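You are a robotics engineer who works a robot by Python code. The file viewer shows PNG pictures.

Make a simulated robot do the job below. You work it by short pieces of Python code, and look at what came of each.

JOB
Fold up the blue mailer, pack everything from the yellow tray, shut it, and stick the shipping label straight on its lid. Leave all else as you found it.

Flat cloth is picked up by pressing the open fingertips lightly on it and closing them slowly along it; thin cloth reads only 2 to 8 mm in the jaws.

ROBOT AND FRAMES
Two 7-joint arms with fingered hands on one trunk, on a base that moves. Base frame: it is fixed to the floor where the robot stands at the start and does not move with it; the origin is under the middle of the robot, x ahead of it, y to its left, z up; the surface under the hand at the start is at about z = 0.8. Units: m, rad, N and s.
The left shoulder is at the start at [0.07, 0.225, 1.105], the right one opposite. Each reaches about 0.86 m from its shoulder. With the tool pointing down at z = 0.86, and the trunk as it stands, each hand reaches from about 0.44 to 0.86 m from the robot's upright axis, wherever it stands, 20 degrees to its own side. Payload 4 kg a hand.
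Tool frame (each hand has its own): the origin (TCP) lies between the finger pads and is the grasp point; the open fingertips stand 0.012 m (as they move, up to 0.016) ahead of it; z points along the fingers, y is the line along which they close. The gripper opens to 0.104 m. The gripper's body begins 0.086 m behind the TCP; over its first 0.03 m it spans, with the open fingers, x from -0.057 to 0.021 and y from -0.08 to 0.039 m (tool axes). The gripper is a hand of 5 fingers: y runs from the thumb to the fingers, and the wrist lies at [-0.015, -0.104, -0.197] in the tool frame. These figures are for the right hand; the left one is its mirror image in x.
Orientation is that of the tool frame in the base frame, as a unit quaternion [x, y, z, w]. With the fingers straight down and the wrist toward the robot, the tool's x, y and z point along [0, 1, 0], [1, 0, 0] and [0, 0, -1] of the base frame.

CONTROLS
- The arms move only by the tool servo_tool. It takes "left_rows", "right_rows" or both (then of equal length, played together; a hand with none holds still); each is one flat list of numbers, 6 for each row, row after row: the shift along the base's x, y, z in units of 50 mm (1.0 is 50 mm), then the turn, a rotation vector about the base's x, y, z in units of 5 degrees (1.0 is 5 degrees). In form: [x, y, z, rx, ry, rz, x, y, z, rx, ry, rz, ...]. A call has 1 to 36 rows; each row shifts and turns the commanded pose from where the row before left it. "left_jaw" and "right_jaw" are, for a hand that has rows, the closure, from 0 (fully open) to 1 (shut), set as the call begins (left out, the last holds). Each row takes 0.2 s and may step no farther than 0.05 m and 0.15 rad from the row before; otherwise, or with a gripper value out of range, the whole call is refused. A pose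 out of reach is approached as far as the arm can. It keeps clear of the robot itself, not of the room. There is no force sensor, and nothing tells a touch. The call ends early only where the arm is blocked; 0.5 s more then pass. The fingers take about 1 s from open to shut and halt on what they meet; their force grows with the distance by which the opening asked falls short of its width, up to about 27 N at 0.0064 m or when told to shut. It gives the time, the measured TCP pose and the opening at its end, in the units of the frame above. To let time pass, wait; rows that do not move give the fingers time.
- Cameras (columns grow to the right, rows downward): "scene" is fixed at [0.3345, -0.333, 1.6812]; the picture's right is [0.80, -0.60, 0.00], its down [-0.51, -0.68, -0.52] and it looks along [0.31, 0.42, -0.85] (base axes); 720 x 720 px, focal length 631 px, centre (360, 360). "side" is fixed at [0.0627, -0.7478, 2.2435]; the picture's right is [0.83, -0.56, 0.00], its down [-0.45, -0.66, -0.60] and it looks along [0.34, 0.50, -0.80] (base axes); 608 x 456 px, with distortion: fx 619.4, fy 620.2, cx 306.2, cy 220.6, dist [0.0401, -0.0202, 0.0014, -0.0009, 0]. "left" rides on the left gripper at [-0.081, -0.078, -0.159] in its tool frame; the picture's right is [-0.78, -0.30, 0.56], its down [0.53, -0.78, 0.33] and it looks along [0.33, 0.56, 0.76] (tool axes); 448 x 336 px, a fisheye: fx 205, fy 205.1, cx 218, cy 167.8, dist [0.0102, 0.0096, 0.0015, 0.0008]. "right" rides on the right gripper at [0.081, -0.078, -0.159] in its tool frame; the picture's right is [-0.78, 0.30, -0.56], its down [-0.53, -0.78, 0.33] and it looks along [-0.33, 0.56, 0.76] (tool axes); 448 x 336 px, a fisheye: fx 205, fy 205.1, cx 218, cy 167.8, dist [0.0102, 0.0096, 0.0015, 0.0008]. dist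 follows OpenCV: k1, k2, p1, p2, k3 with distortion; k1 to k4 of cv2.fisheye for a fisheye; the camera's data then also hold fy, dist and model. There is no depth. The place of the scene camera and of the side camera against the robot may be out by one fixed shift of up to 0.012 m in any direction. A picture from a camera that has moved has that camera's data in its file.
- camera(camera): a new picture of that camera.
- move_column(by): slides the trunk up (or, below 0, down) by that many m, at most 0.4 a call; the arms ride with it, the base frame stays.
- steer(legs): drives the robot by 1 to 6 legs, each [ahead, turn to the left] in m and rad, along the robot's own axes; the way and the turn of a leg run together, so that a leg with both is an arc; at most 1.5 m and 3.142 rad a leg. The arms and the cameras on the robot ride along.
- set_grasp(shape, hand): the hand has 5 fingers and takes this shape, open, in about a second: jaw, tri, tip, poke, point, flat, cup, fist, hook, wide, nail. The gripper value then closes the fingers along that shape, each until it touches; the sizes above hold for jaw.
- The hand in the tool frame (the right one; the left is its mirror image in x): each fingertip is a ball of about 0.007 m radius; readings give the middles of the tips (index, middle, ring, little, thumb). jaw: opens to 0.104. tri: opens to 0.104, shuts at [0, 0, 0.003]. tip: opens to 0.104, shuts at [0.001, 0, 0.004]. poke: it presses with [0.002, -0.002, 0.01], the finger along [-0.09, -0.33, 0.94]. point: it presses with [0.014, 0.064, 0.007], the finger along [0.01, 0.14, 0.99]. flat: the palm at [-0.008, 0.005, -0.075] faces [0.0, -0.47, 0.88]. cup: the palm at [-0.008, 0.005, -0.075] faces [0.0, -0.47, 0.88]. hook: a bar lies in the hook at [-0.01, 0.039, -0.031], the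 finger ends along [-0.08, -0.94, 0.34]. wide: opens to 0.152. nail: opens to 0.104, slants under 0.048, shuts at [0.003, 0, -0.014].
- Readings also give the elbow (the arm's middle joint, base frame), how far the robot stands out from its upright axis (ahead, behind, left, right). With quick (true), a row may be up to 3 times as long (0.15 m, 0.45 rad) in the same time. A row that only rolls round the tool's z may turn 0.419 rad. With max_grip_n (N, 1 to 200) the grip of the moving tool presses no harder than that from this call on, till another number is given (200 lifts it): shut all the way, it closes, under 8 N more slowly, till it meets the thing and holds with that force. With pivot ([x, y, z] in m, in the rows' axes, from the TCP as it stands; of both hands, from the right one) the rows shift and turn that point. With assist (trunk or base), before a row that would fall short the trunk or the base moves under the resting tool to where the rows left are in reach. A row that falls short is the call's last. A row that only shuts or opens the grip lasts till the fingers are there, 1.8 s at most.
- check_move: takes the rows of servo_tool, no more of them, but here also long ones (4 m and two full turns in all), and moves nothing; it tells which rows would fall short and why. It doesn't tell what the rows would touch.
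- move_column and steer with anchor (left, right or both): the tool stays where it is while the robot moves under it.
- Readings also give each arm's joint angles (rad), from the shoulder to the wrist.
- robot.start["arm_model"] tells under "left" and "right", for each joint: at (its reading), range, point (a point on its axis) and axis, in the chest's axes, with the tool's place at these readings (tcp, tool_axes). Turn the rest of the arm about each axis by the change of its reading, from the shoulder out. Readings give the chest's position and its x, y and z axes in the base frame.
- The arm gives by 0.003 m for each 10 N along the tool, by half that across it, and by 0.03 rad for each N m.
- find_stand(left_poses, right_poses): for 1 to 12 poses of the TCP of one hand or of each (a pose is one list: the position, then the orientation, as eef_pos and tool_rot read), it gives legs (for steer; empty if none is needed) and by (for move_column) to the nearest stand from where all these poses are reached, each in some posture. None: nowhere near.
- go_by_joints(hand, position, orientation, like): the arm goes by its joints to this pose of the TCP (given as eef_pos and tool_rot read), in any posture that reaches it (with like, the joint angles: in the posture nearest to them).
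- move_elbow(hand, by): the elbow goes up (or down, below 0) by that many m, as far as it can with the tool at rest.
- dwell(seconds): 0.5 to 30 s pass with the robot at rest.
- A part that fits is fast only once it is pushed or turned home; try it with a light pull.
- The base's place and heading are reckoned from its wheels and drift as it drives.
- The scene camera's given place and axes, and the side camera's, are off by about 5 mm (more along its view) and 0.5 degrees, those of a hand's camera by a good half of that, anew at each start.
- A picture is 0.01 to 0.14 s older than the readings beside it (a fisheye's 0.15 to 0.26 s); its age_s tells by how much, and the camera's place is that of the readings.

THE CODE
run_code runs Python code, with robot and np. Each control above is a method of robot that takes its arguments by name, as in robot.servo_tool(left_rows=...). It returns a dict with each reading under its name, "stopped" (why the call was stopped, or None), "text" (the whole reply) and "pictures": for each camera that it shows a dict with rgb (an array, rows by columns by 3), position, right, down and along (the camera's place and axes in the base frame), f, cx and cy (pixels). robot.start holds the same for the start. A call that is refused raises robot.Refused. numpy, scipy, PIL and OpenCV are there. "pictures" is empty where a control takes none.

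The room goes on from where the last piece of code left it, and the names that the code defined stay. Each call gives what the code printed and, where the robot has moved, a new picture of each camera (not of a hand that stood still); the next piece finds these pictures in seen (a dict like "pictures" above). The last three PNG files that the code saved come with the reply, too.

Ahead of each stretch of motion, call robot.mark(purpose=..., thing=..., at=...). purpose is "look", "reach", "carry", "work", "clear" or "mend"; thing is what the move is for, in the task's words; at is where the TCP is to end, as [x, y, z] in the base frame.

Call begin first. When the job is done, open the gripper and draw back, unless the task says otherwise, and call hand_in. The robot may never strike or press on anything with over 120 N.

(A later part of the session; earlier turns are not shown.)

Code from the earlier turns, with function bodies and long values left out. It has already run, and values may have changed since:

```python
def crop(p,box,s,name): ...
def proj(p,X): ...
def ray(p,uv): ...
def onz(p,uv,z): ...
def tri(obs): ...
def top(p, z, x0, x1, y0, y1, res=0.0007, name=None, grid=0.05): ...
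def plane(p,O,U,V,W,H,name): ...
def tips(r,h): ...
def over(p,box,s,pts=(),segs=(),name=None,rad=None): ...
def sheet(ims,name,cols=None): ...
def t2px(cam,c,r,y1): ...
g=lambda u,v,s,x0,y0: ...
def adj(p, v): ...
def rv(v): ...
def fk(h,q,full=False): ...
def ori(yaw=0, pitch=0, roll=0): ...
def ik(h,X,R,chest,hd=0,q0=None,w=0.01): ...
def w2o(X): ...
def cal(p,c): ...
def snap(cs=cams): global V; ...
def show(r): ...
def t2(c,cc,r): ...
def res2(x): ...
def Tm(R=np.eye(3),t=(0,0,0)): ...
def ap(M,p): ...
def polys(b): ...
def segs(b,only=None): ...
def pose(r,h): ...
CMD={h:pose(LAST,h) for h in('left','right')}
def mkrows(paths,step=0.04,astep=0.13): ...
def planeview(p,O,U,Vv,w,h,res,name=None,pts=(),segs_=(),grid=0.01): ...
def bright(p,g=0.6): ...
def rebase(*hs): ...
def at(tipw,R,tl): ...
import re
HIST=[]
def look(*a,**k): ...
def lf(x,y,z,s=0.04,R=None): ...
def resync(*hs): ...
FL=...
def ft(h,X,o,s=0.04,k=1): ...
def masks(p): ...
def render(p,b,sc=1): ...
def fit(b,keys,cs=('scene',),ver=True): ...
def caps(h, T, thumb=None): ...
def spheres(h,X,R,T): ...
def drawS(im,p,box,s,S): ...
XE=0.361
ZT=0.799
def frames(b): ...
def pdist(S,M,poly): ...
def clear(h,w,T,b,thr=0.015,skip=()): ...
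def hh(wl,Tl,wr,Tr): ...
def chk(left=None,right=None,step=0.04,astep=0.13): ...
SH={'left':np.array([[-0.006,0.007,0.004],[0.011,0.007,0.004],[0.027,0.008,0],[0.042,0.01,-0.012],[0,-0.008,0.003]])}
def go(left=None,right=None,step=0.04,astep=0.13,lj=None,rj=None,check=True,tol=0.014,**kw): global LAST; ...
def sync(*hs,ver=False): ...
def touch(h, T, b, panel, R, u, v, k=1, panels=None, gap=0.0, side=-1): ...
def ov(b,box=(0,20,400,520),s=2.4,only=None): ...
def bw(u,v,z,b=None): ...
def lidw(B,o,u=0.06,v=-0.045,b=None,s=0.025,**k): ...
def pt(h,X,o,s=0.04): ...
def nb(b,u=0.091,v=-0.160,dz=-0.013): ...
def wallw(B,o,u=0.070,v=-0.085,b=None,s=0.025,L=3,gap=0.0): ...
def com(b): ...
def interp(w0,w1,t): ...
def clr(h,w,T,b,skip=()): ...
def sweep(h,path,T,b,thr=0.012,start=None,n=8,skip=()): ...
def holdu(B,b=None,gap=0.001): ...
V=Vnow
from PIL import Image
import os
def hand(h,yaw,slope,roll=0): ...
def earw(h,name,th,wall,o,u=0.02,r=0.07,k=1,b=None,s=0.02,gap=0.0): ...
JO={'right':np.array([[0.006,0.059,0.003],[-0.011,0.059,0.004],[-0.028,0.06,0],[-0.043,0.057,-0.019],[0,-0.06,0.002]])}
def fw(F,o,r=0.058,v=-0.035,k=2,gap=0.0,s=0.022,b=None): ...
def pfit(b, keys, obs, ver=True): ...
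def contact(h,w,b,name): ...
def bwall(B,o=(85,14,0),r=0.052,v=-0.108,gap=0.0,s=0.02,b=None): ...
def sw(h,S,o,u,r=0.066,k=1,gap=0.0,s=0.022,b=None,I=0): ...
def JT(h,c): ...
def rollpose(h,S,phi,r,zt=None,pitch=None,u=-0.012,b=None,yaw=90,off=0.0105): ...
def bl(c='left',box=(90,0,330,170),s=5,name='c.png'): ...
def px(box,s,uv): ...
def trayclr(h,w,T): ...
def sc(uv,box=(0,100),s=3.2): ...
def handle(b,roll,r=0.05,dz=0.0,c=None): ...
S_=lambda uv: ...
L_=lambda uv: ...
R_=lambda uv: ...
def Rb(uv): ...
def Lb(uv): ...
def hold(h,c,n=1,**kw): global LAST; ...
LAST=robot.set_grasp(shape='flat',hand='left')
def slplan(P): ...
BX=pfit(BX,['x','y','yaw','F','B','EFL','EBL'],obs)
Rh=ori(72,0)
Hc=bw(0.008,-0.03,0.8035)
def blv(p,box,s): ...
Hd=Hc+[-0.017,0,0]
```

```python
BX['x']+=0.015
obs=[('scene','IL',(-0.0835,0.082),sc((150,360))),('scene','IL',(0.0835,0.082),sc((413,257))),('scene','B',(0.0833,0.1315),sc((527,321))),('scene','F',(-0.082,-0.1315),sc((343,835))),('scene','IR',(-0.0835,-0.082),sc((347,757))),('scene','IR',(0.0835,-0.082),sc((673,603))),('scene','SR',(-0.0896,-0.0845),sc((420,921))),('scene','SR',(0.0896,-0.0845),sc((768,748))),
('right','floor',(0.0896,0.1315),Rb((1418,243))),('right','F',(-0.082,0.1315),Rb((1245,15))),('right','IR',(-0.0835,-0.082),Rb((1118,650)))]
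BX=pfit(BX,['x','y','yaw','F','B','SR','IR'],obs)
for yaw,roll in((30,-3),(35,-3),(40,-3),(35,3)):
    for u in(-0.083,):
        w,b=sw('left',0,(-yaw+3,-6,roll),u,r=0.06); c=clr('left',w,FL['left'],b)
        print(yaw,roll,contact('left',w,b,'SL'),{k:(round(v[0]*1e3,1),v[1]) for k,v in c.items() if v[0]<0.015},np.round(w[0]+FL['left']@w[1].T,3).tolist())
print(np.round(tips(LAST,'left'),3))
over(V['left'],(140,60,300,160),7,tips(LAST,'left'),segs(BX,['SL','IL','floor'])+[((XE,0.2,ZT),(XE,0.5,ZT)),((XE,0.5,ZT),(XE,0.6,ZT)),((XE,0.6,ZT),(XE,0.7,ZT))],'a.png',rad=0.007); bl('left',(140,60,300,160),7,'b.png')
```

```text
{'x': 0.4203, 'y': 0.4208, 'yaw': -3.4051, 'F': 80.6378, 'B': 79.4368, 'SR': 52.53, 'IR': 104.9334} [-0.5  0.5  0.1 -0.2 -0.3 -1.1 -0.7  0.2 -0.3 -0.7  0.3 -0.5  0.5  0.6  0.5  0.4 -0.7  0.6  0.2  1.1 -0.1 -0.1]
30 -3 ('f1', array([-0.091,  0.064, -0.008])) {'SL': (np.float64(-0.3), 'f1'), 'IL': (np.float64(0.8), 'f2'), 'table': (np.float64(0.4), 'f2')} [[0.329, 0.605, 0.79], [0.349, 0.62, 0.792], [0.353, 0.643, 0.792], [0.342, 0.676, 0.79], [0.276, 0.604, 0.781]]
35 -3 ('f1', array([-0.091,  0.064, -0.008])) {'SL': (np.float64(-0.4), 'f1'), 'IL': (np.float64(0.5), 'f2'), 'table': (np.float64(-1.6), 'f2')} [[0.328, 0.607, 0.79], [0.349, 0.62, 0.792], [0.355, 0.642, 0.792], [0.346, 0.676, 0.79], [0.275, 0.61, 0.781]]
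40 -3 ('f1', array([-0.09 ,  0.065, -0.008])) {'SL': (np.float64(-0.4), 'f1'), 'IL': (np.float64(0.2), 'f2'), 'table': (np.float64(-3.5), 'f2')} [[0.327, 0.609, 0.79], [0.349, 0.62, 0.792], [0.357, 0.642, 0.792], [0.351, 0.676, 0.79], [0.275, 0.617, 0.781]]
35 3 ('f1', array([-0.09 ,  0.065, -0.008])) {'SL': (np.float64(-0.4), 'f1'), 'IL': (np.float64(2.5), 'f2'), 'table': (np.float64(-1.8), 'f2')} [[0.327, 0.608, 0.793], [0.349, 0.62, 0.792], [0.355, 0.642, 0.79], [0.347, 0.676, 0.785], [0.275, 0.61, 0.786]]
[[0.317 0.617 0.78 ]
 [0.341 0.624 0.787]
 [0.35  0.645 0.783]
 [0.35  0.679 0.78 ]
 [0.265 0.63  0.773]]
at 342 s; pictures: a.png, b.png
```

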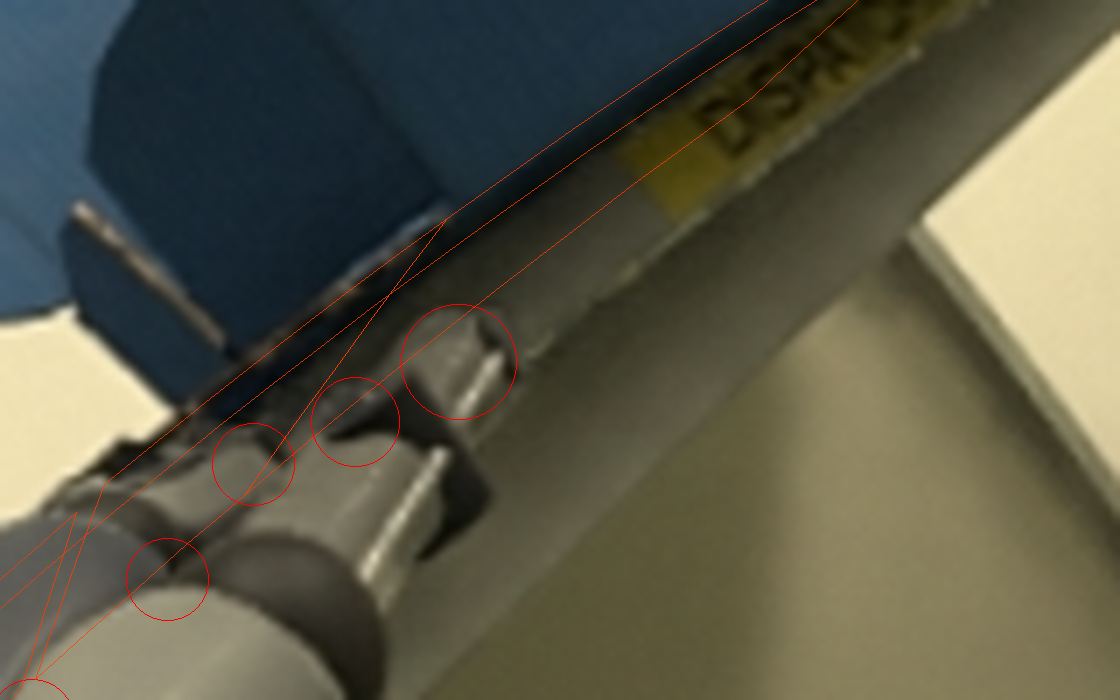

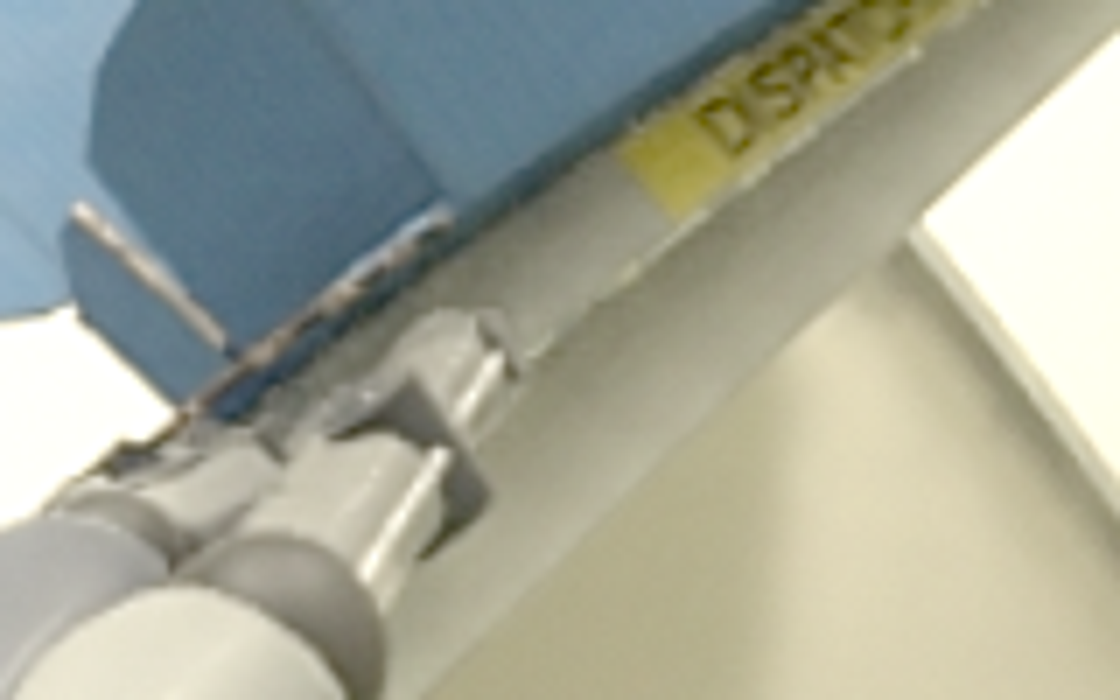

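```python
def slplan(P):
    PS=[];BS=[]
    for S,o,u,r in P:
        w,b=sw('left',S,(-o[0]-BX['yaw'],o[1],o[2]),u,r=r,s=0.018); PS.append((w[0]-[0.003,0,0.001],)+w[1:]); BS.append(b)
    return PS,BS
P=[(0,(24,-6,-3),-.0815,.048),(14,(26,-6,-9),-.081,.050),(30,(36,-4,-15),-.074,.056),(50,(52,3,-18),-.058,.062),(71,(63,11,-14),-.036,.064),(89,(68,16,-10),-.018,.064)]
PS,BS=slplan(P)
for w,b in zip(PS,BS): print(contact('left',w,b,'SL'),np.round(w[0]+[0.003,0,0.001]+FL['left'][:4]@w[1].T,3).tolist())
E0=(PS[0][0]+[0,0,-0.008],PS[0][1],0.012)
sh=lambda L:[(w[0]+[0.003,0,0.001],w[1]) for w in L]
sweep('left',sh([E0]+PS),FL['left'],[BX,BX]+BS,start=sh([CMD['left']])[0])
chk(left=[E0]+PS)
```

```text
('f2', array([-0.092,  0.073, -0.009])) [[0.331, 0.591, 0.79], [0.35, 0.608, 0.792], [0.351, 0.631, 0.792], [0.336, 0.662, 0.79]]
('f1', array([-0.084,  0.05 , -0.009])) [[0.332, 0.594, 0.801], [0.35, 0.61, 0.805], [0.352, 0.633, 0.808], [0.338, 0.665, 0.808]]
('f1', array([-0.077,  0.055, -0.009])) [[0.337, 0.6, 0.816], [0.358, 0.612, 0.822], [0.363, 0.634, 0.827], [0.354, 0.667, 0.83]]
('f0', array([-0.084,  0.053, -0.008])) [[0.35, 0.6, 0.837], [0.373, 0.605, 0.843], [0.385, 0.624, 0.85], [0.386, 0.658, 0.857]]
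('f0', array([-0.064,  0.06 , -0.008])) [[0.369, 0.586, 0.856], [0.394, 0.586, 0.859], [0.41, 0.602, 0.865], [0.418, 0.635, 0.875]]
('f1', array([-0.021,  0.063, -0.008])) [[0.386, 0.567, 0.865], [0.411, 0.565, 0.865], [0.428, 0.579, 0.871], [0.44, 0.611, 0.881]]
l 0 [0.286 0.629 0.702] SL:f1 8o@1.0 | IL:f2 9o@0.1 | table:f2 2@0.8
l 1 [0.286 0.629 0.71 ] SL:f1 -0o@1.0 | IL:f3 9o@1.0 | table:f2 2@0.1
l 2 [0.291 0.64  0.723] SL:f1 -1o@0.6 | IL:f3 9o@0.1 | table:f2 2@0.5
l 3 [0.307 0.66  0.743] SL:f1 -1o@0.5 | IL:f2 8o@0.6 | table:f1 5@0.1
l 4 [0.335 0.675 0.773] SL:f0 -3o@0.4 | IL:f2 10o@0.1
l 5 [0.361 0.668 0.8  ] EFL:f1 10o@1.0 | SL:f0 -1o@0.5
l 6 [0.378 0.652 0.814] EFL:f0 -8o@1.0 | SL:f0 -1o@0.6
17 rows: every row is in reach
at 342 s; pictures: scene, side
```

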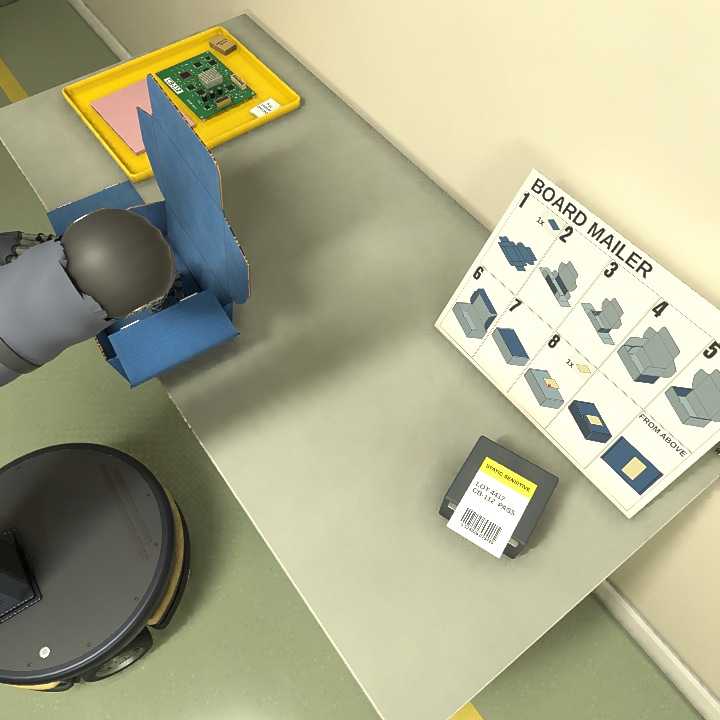

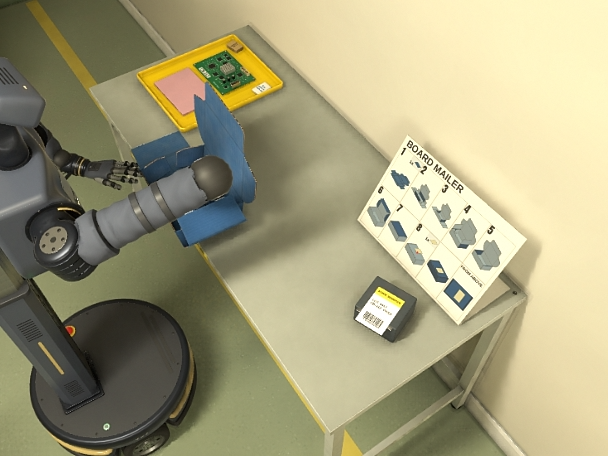

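```python
robot.mark(purpose='work',thing='left side wall of the mailer',at=[float(x) for x in PS[-1][0]])
go(left=[E0]+PS[:3],right=[(Hc+[-0.005,0,0.001],Rh,0.006)],tol=0.018); print(np.round(tips(LAST,'left'),3))
b=dict(BX,SL=30)
look(b); ov(b,(0,100,300,400),3.2); os.remove('c.png')
```

```text
9 rows: every row is in reach
left t 343.9 pos [0.3052 0.6599 0.7429] err mm [1.7 0.2 0.8] deg [0.  0.1 0.1] gap 0.0 q [-0.382, 1.365, -0.969, 1.969, -1.894, -0.878, 2.388] el [0.0671, 0.9223, 1.0936]
right t 343.9 pos [0.4223 0.3934 0.8125] err mm [-1.6  1.6  8. ] deg [ 0.8 -0.1 -0.1] gap 0.0 q [1.864, 0.143, -2.508, 1.862, 0.101, -0.129, 1.745] el [0.3675, 0.0987, 1.2519]
[[0.336 0.601 0.813]
 [0.358 0.612 0.818]
 [0.362 0.635 0.824]
 [0.354 0.667 0.828]
 [0.283 0.605 0.802]]
at 344 s; pictures: scene, left, side, a.png, b.png
```

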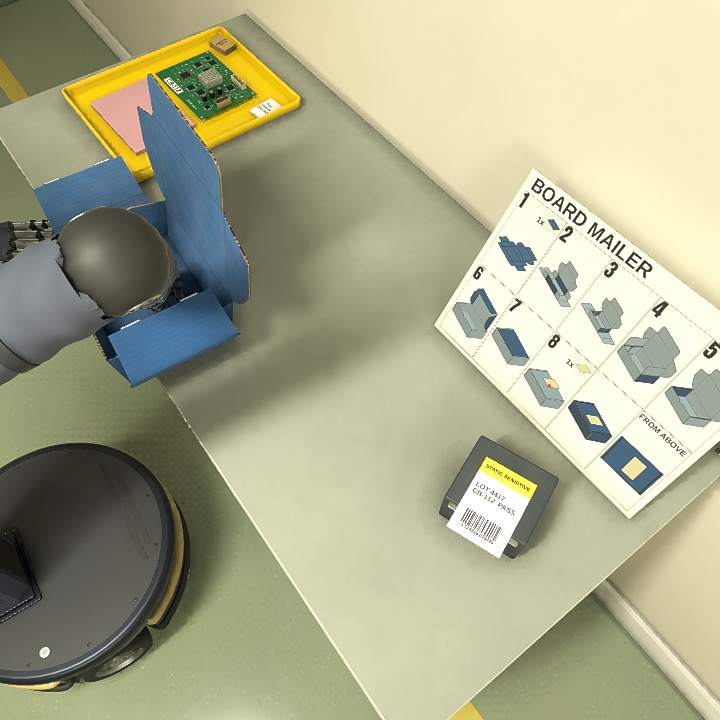

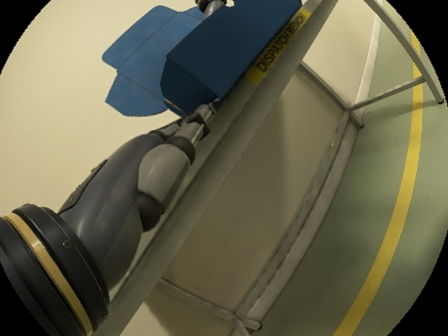

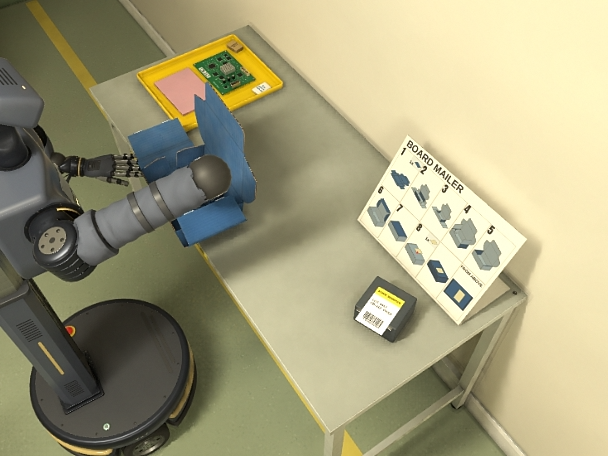

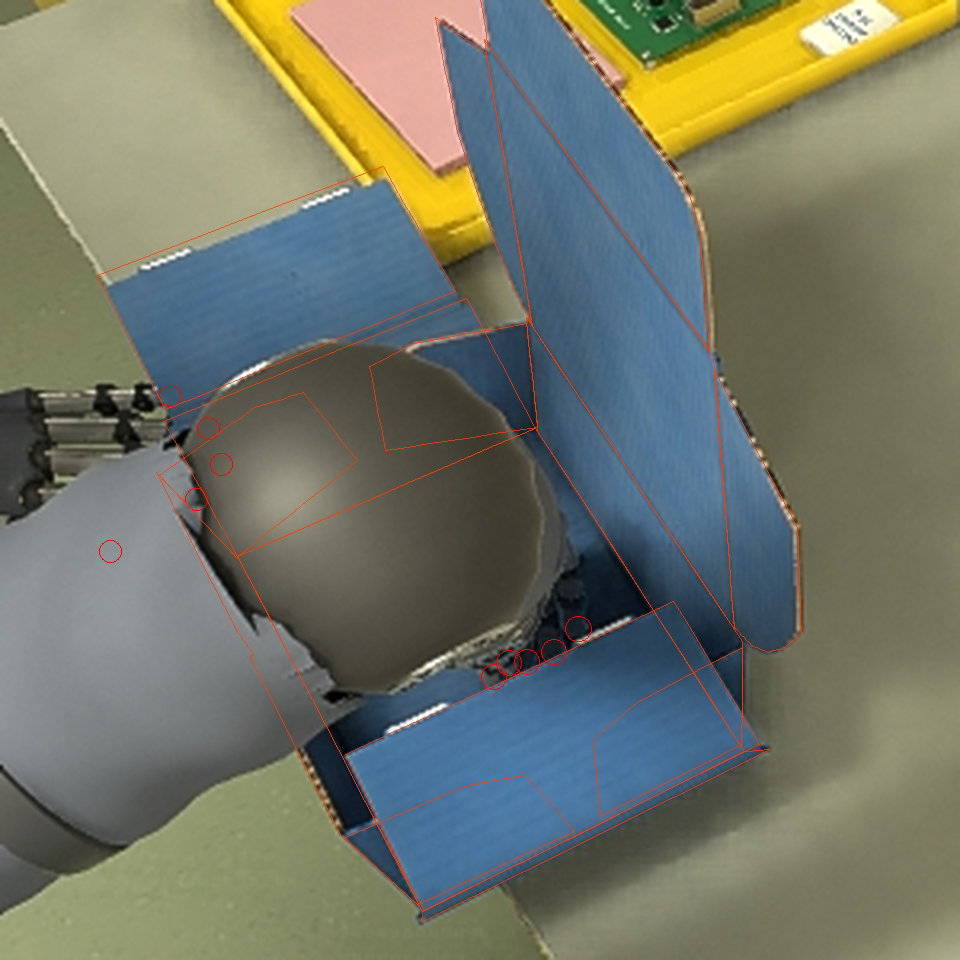

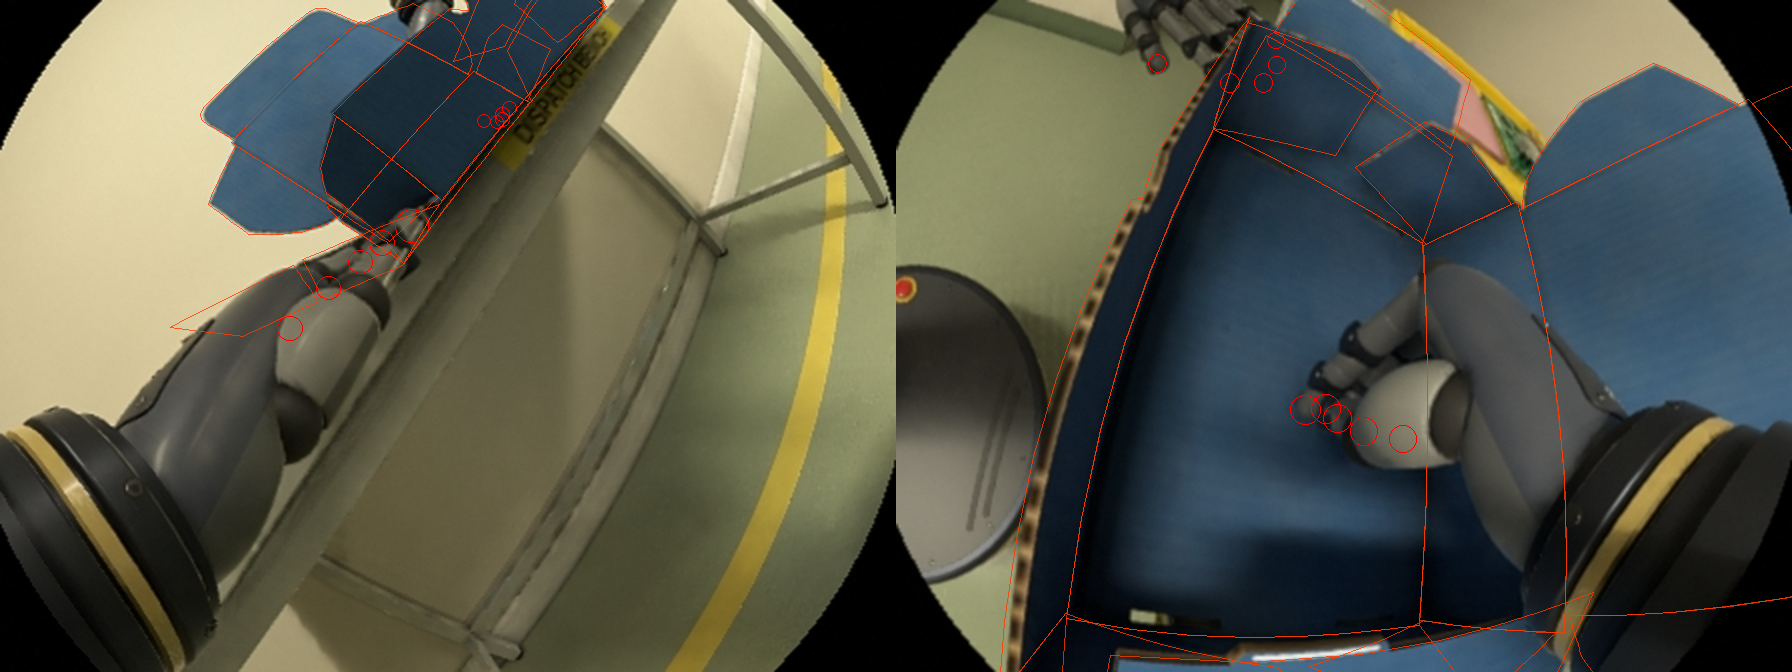

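```python
go(left=PS[3:]); LAST=robot.dwell(seconds=1.5)
b=dict(BX,SL=88,EFL=88,EBL=88)
look(b); ov(b,(0,100,300,400),3.2); os.remove('c.png')
```

```text
8 rows: every row is in reach
left t 346.7 pos [0.3764 0.652  0.8153] err mm [1.  0.3 2.4] deg [-0.3 -0.1  0.1] gap 0.0 q [-0.963, 2.173, -0.201, 2.014, -2.053, -0.675, 3.011] el [0.2474, 0.8658, 1.2656]
at 348 s; pictures: scene, left, side, a.png, b.png
```

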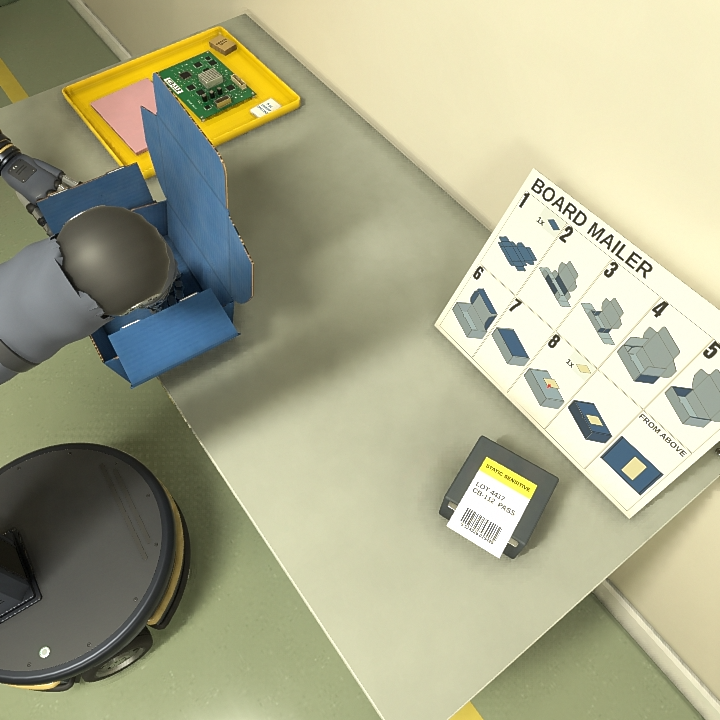

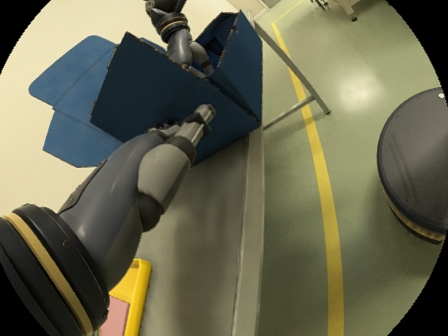

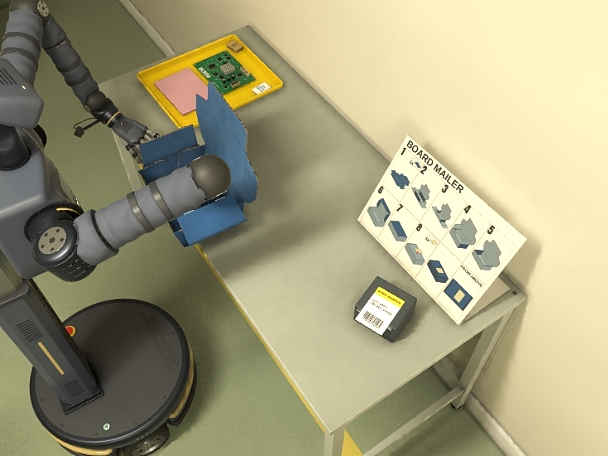

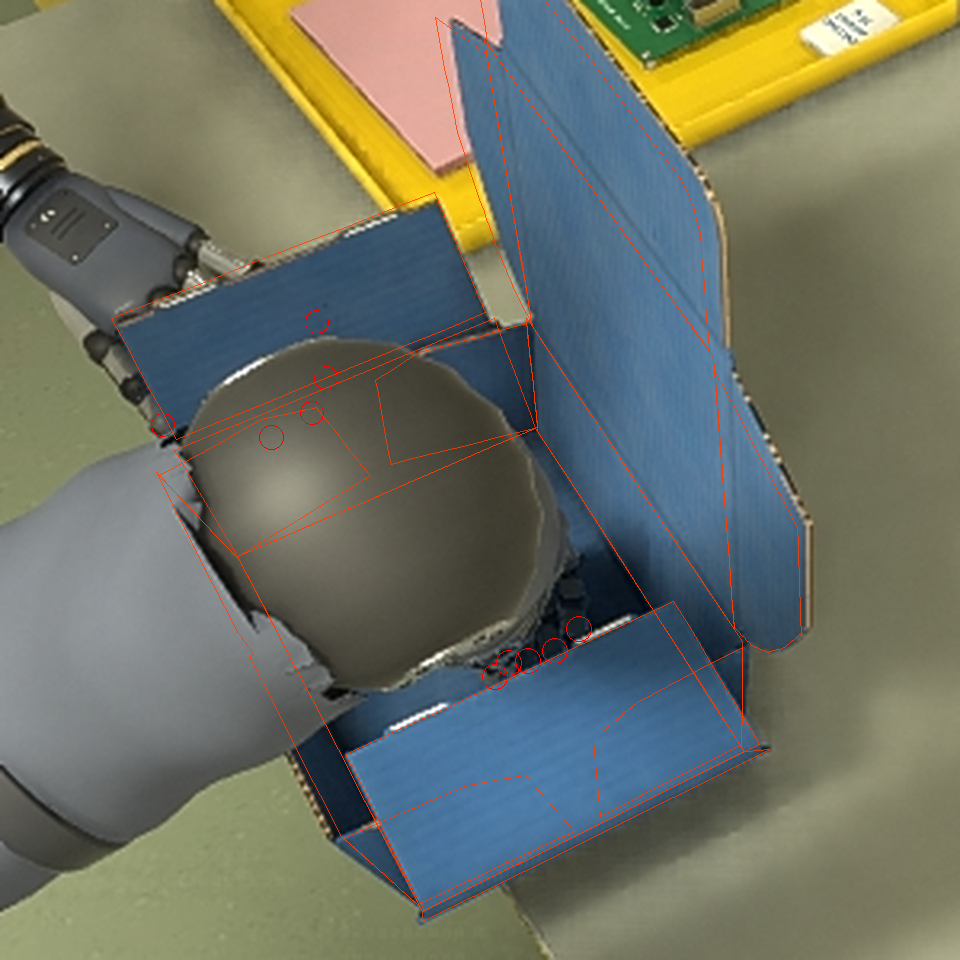

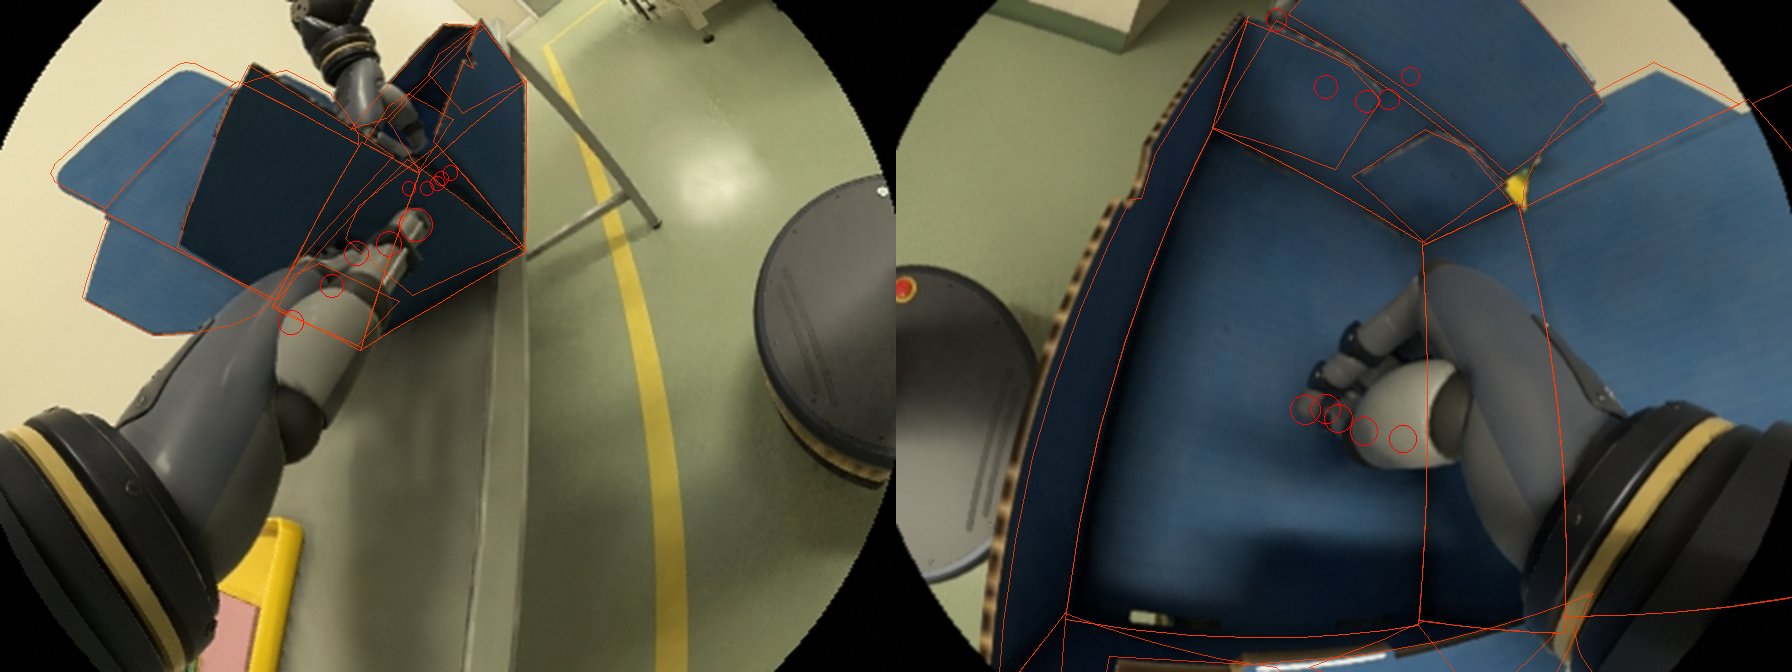

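```python
BX.update(F=78.5,B=78,SL=48,EFL=82,EBL=82,L=3)
def corner(h,S,I,c,rt,u,b=None,gt=0.0085,gf=0.0095):
    # thumb on the outer wall rt from the floor crease, middle finger on the inner wall, jaw closure c
    sg=-1 if h=='right' else 1; nm='SR' if h=='right' else 'SL'; ni='I'+nm[1]
    b=dict(b or BX); b[nm]=S; b[ni]=I; G=frames(b); Fi=np.linalg.inv(G['floor']); T=JT(h,c); sp=np.linalg.norm((T[1]-T[4])[1:])
    Pt=ap(Fi,ap(G[nm],(0,sg*rt,-gt)))[1:]*[-sg,1]
    rs=np.linspace(0.0,0.095,400); Pf=np.array([ap(Fi,ap(G[ni],(0,sg*r,-gf)))[1:]*[-sg,1] for r in rs])
    e=np.linalg.norm(Pf-Pt,axis=1)-sp; i=np.where(e<0)[0]; i=i[-1] if len(i) else int(np.argmin(abs(e)))
    d=Pf[i]-Pt; pitch=np.degrees(np.arctan2(d[1],d[0]))+np.degrees(0.002/sp)
    R=ori(b['yaw']-sg*90,pitch); X=ap(G['floor'],(u,-sg*Pt[0],Pt[1]))-R@T[4]
    return (X,R,0.02),b,pitch,rs[i]
UR=0.008
CR=[corner('right',S,I,0.4,rt,UR) for S,I,rt in((52.5,103,0.066),(70,105,0.064),(88,107,0.06),(89,122,0.05),(89,134,0.04))]
for w,b,p,r in CR:
    cl=clr('right',w,JT('right',0.4),dict(b,F=88,B=88)); print(np.round(w[0],4),round(p,1),round(r,3),{k:(round(v[0]*1e3),v[1]) for k,v in cl.items() if v[0]<0.02})
G0=(CR[0][0][0]-CR[0][0][1][:,2]*0.025+[0,0,0.003],CR[0][0][1],0.03)
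X,R=CMD['right']
G1=(X+[0,0.012,0.05],R,0.035); G2=(X+[0,0.0,0.135],ori(78,8),0.04); G3=(G0[0]+[0,-0.005,0.05],ori(86,32),0.045)
sweep('right',[G1,G2],SH['right'],BX,thr=0.025); sweep('right',[G3,G0],JT('right',0.4),BX,thr=0.025,start=G2)
J1=(np.array([0.335,0.72,0.80]),hand('left',-60,10,-12),0.03); J2=(np.array([0.29,0.775,0.84]),hand('left',-48,14,-8),0.045); J3=(np.array([0.32,0.73,0.97]),ori(-30,10,-8),0.045)
wH,cH=handle(BX,-6,r=0.054,dz=0.016)
J4=(wH[0]+[-0.01,0.035,0.055],ori(-10,0,-6),0.045)
sweep('left',[J1,J2,J3],FL['left'],[dict(BX,SL=88),dict(BX,SL=50),BX,BX],thr=0.025); sweep('left',[J3,J4,wH],JO['left'],BX,thr=0.03,start=J3)
w,c=handle(dict(BX,F=87,B=87),-6,r=0.054); print(cH,c,w[0],{k:(round(v[0]*1e3),v[1]) for k,v in clr('left',w,JT('left',c),dict(BX,F=87,B=87)).items() if v[0]<0.03})
chk(left=[J1,J2,J3,J4,wH],right=[CMD['right'],G1,G2,G3,G0])
```

```text
[0.4188 0.2613 0.8806] 52.1 0.062 {'SR': (-2, 'th'), 'IR': (1, 'f1')}
[0.4204 0.2872 0.8823] 34.3 0.062 {'EFR': (16, 'th'), 'EBR': (11, 'th'), 'SR': (-2, 'th'), 'IR': (1, 'f1')}
[0.4219 0.312  0.8749] 17.7 0.062 {'EFR': (6, 'th'), 'EBR': (-8, 'th'), 'SR': (-2, 'th'), 'IR': (1, 'f1')}
[0.422  0.3149 0.8595] 9.2 0.069 {'EFR': (5, 'th'), 'EBR': (-9, 'th'), 'SR': (-2, 'th'), 'IR': (1, 'f1')}
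[0.4221 0.3159 0.8443] 1.5 0.079 {'EFR': (4, 'th'), 'EBR': (-10, 'th'), 'SR': (-6, 'th'), 'IR': (-5, 'th')}
r 0 [0.424 0.404 0.854] floor:th -3i@0.1 | IR:wrist 10o@0.1 | table:th -0@0.1
r 1 [0.424 0.392 0.94 ] 
r 0 [0.418 0.237 0.949] IR:th 15o@0.2
r 1 [0.418 0.242 0.899] SR:th 5o@1.0 | IR:th 8i@1.0
l 0 [0.335 0.72  0.8  ] EFL:f1 2o@0.1 | SL:f0 2o@0.1 | IL:f0 17o@1.0
l 1 [0.29  0.775 0.84 ] IL:f0 19o@0.1
l 2 [0.32 0.73 0.97] IL:f0 11o@0.4
l 0 [0.32 0.73 0.97] 
l 1 [0.419 0.598 0.967] 
l 2 [0.429 0.563 0.912] EFL:th 14i@1.0 | EBL:f0 15o@1.0
0.12914390048626068 0.37130687192745016 [0.429  0.5628 0.8895] {'WL': (26, 'f1'), 'EFL': (-3, 'th'), 'EBL': (-1, 'f0'), 'SL': (21, 'f2'), 'IL': (18, 'f3')}
16 rows: left hand would fall short: row 7, 8, 9 (row 7: joint 2, 7 at its end (1 is at the shoulder); short by 0.017 m and 0.052 rad; another posture of the arm reaches the last pose; with assist the robot looks for a place from which the rows are in reach)
at 348 s; pictures: scene, side
```

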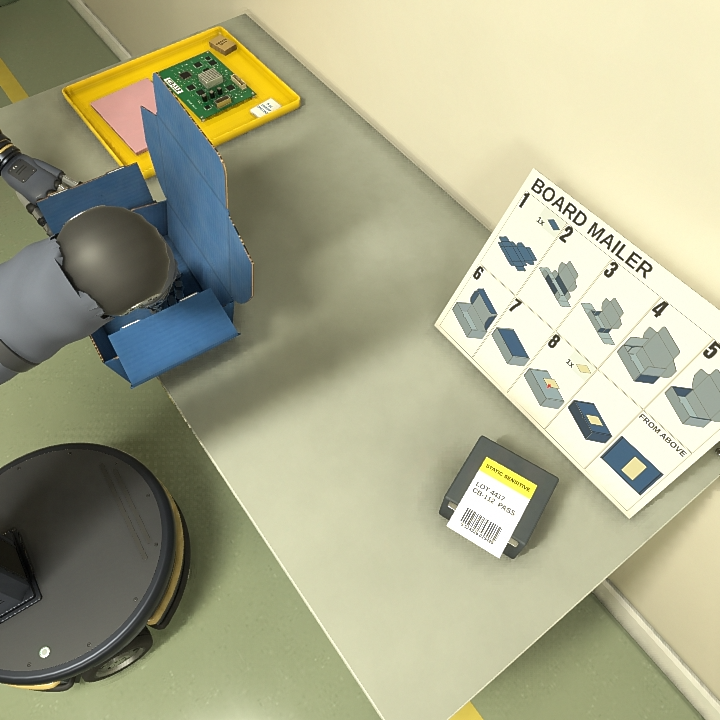

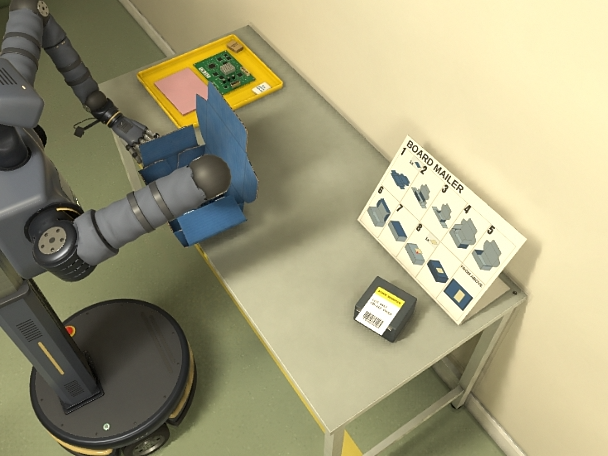

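```python
for J2_,J3_ in [((np.array([0.275,0.745,0.83]),hand('left',-35,14,-10),0.045),(np.array([0.30,0.70,0.96]),ori(-12,8,-10),0.045)),
               ((np.array([0.275,0.745,0.83]),hand('left',-30,18,-15),0.045),(np.array([0.33,0.68,0.96]),ori(-5,5,-6),0.045)),
               ((np.array([0.26,0.73,0.83]),hand('left',-25,18,-10),0.045),(np.array([0.32,0.65,0.96]),ori(0,10,0),0.045))]:
    J1=(np.array([0.325,0.70,0.795]),hand('left',-56,10,-14),0.03)
    sweep('left',[J1,J2_,J3_],FL['left'],[dict(BX,SL=88),dict(BX,SL=50),BX,BX],thr=0.02); sweep('left',[J3_,J4],JO['left'],BX,thr=0.03,start=J3_)
    chk(left=[J1,J2_,J3_,J4,wH])
```

```text
l 0 [0.325 0.7   0.795] EFL:f1 -0o@0.1 | SL:f0 -0o@0.1 | IL:f1 8o@1.0
l 1 [0.275 0.745 0.83 ] SL:f0 7o@0.1 | IL:f0 9o@0.1
l 2 [0.3  0.7  0.96] IL:f0 -7o@0.4
l 0 [0.3  0.7  0.96] IL:f0 30i@0.1
l 1 [0.419 0.598 0.967] IL:f1 25i@0.2
18 rows: left hand would fall short: row 11, 12, 13, 14 (row 11: joint 4, 7 at its end (1 is at the shoulder); short by 0.025 m and 0.105 rad; another posture of the arm reaches the last pose; with assist the robot looks for a place from which the rows are in reach)
l 0 [0.325 0.7   0.795] EFL:f1 -0o@0.1 | SL:f0 -0o@0.1 | IL:f1 8o@1.0
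l 1 [0.275 0.745 0.83 ] SL:f0 7o@0.1 | IL:f0 9o@0.1
l 2 [0.33 0.68 0.96] IL:f0 -8o@0.4
l 0 [0.33 0.68 0.96] IL:f1 25i@0.1
l 1 [0.419 0.598 0.967] IL:f1 23i@0.1
18 rows: left hand would fall short: row 10, 11, 12, 13 (row 10: joint 4 at its end (1 is at the shoulder); short by 0.019 m and 0.07 rad; another posture of the arm reaches the last pose; with assist the robot looks for a place from which the rows are in reach)
l 0 [0.325 0.7   0.795] EFL:f1 -0o@0.1 | SL:f0 -0o@0.1 | IL:f1 8o@1.0
l 1 [0.26 0.73 0.83] SL:f0 6o@0.1 | IL:f0 8o@0.1
l 2 [0.32 0.65 0.96] IL:f0 -4o@0.2
l 0 [0.32 0.65 0.96] 
l 1 [0.419 0.598 0.967] 
18 rows: left hand would fall short: row 10, 11, 12, 13 (row 10: joint 4 at its end (1 is at the shoulder); short by 0.034 m and 0.105 rad; another posture of the arm reaches the last pose; with assist the robot looks for a place from which the rows are in reach)
at 348 s; pictures: scene, side
```

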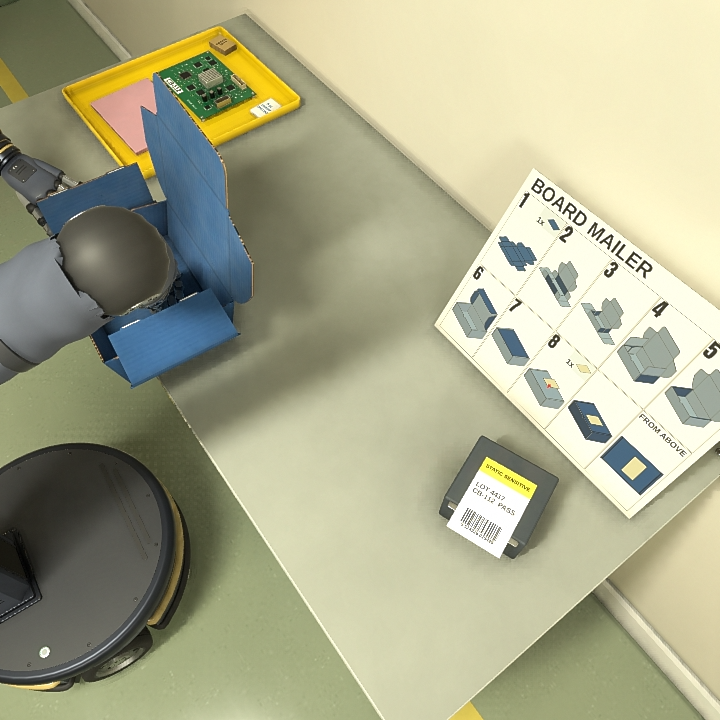

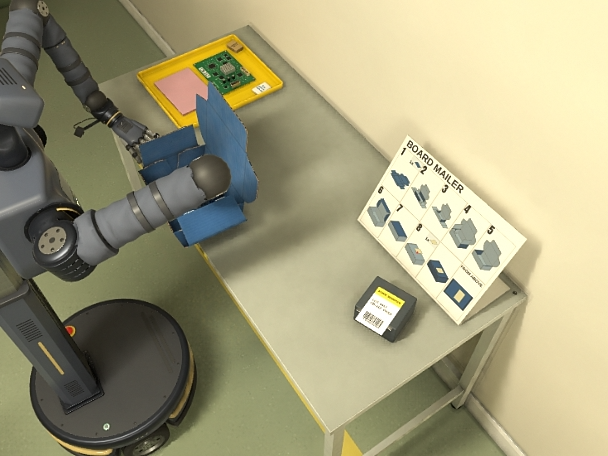

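```python
def minclr(h,path,T,b,start=None,skip=(),n=6):
    w0=start or CMD[h]; bs=b if isinstance(b,list) else [b]*(len(path)+1); m=(9,)
    for j,w in enumerate(path):
        for t in np.linspace(0,1,n+1)[1:]:
            bb={k:bs[j][k]*(1-t)+bs[j+1][k]*t for k in bs[j]}; ww=interp(w0,w,t)
            for k,v in clr(h,ww,T,bb,skip).items(): m=min(m,(round(float(v[0]),4),k,v[1],j))
            tt=trayclr(h,ww,T); m=min(m,(round(float(tt[0]),4),'tray',tt[1],j))
        w0=w
    return m
J1=(np.array([0.355,0.72,0.80]),hand('left',-60,12,-14),0.03)
for y2,yw2,sl2,x3,y3,yw3,p3,r3 in[(0.80,-45,22,0.38,0.76,-20,5,-10),(0.80,-35,25,0.40,0.76,-10,0,-10),(0.80,-35,25,0.42,0.74,-20,-8,-5),(0.79,-25,28,0.42,0.76,-5,-5,-5),(0.80,-45,30,0.42,0.76,-35,-10,0)]:
    J2=(np.array([0.35,y2,0.84]),hand('left',yw2,sl2,-12),0.045); J3=(np.array([x3,y3,0.955]),ori(yw3,p3,r3),0.045)
    print(minclr('left',[J2,J3],FL['left'],BX,start=J1),minclr('left',[J3,J4],JO['left'],BX,start=J3))
    chk(left=[J1,J2,J3,J4,wH])
```

```text
(0.0214, 'IL', 'f0', 0) (0.0208, 'IL', 'f1', 1)
17 rows: left hand would fall short: row 7, 8, 9, 10, 11 (row 7: joint 2, 7 at its end (1 is at the shoulder); short by 0.012 m and 0.052 rad; another posture of the arm reaches the last pose; with assist the robot looks for a place from which the rows are in reach)
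(0.0221, 'IL', 'f0', 0) (0.02, 'IL', 'f1', 1)
19 rows: left hand would fall short: row 8, 9, 10, 11, 12, 13 (row 8: joint 7 at its end (1 is at the shoulder); short by 0.003 m and 0.017 rad; another posture of the arm reaches the last pose; with assist the robot looks for a place from which the rows are in reach)
(0.0221, 'IL', 'f0', 0) (0.0136, 'IL', 'f0', 1)
18 rows: left hand would fall short: row 8, 9, 10, 11, 12, 16 (row 8: joint 7 at its end (1 is at the shoulder); short by 0.005 m and 0.017 rad; another posture of the arm reaches the last pose; with assist the robot looks for a place from which the rows are in reach)
(0.0217, 'IL', 'f0', 0) (0.0186, 'IL', 'f0', 1)
20 rows: every row is in reach
(0.0219, 'IL', 'f0', 0) (0.0129, 'IL', 'f0', 1)
17 rows: left hand would fall short: row 8, 9, 10, 11, 15 (row 8: joint 2, 7 at its end (1 is at the shoulder); short by 0.025 m and 0.07 rad; another posture of the arm reaches the last pose; with assist the robot looks for a place from which the rows are in reach)
at 348 s; pictures: scene, side
```

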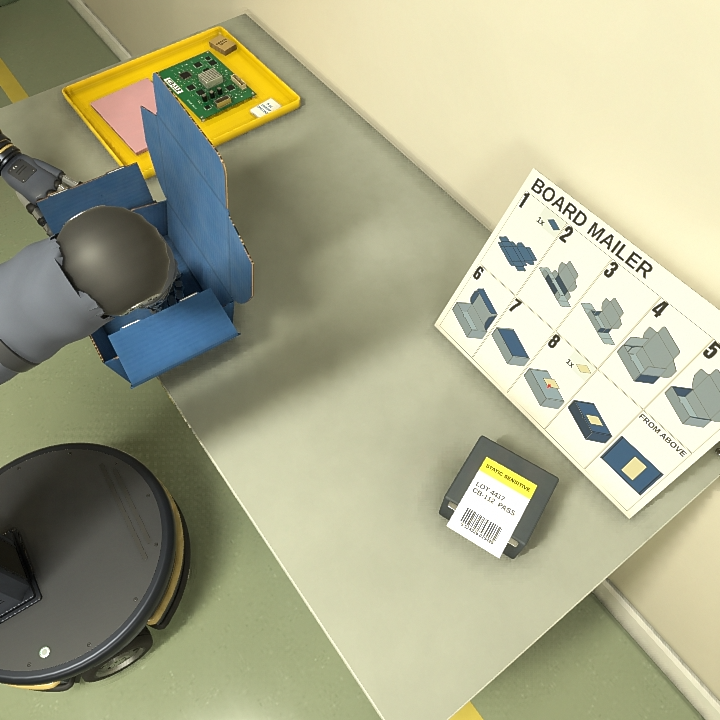

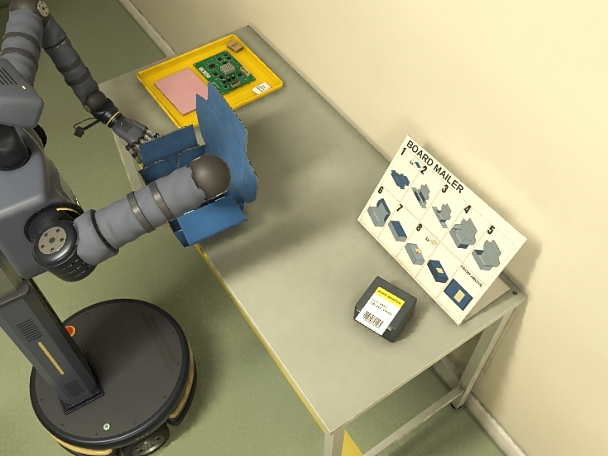

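```python
J2=(np.array([0.35,0.79,0.84]),hand('left',-25,28,-12),0.045); J3=(np.array([0.42,0.76,0.96]),ori(-5,-5,-5),0.045)
robot.mark(purpose='reach',thing='left ears and right side wall of the mailer',at=[float(x) for x in wH[0]])
go(left=[J1,J2,J3],right=[CMD['right'],G1,G2],tol=0.018)
LAST=robot.set_grasp(shape='jaw',hand='left')
look(BX); ov(BX,(0,100,300,400),3.2); os.remove('c.png')
```

```text
14 rows: every row is in reach
left t 352.2 pos [0.4231 0.7603 0.9623] err mm [3.1 0.3 2.3] deg [ 0.1  0.  -0.2] gap 0.0 q [-0.195, 2.442, -0.492, 2.182, -0.485, 0.059, 2.815] el [0.1508, 0.8152, 1.4136]
right t 352.2 pos [0.4247 0.3903 0.938 ] err mm [ 0.8 -1.5 -1.5] deg [ 0.1 -0.1  0. ] gap 0.0 q [2.128, 0.318, -2.431, 2.0, 0.113, 0.073, 1.717] el [0.3249, 0.0491, 1.3314]
at 353 s; pictures: scene, right, left, side, a.png, b.png
```

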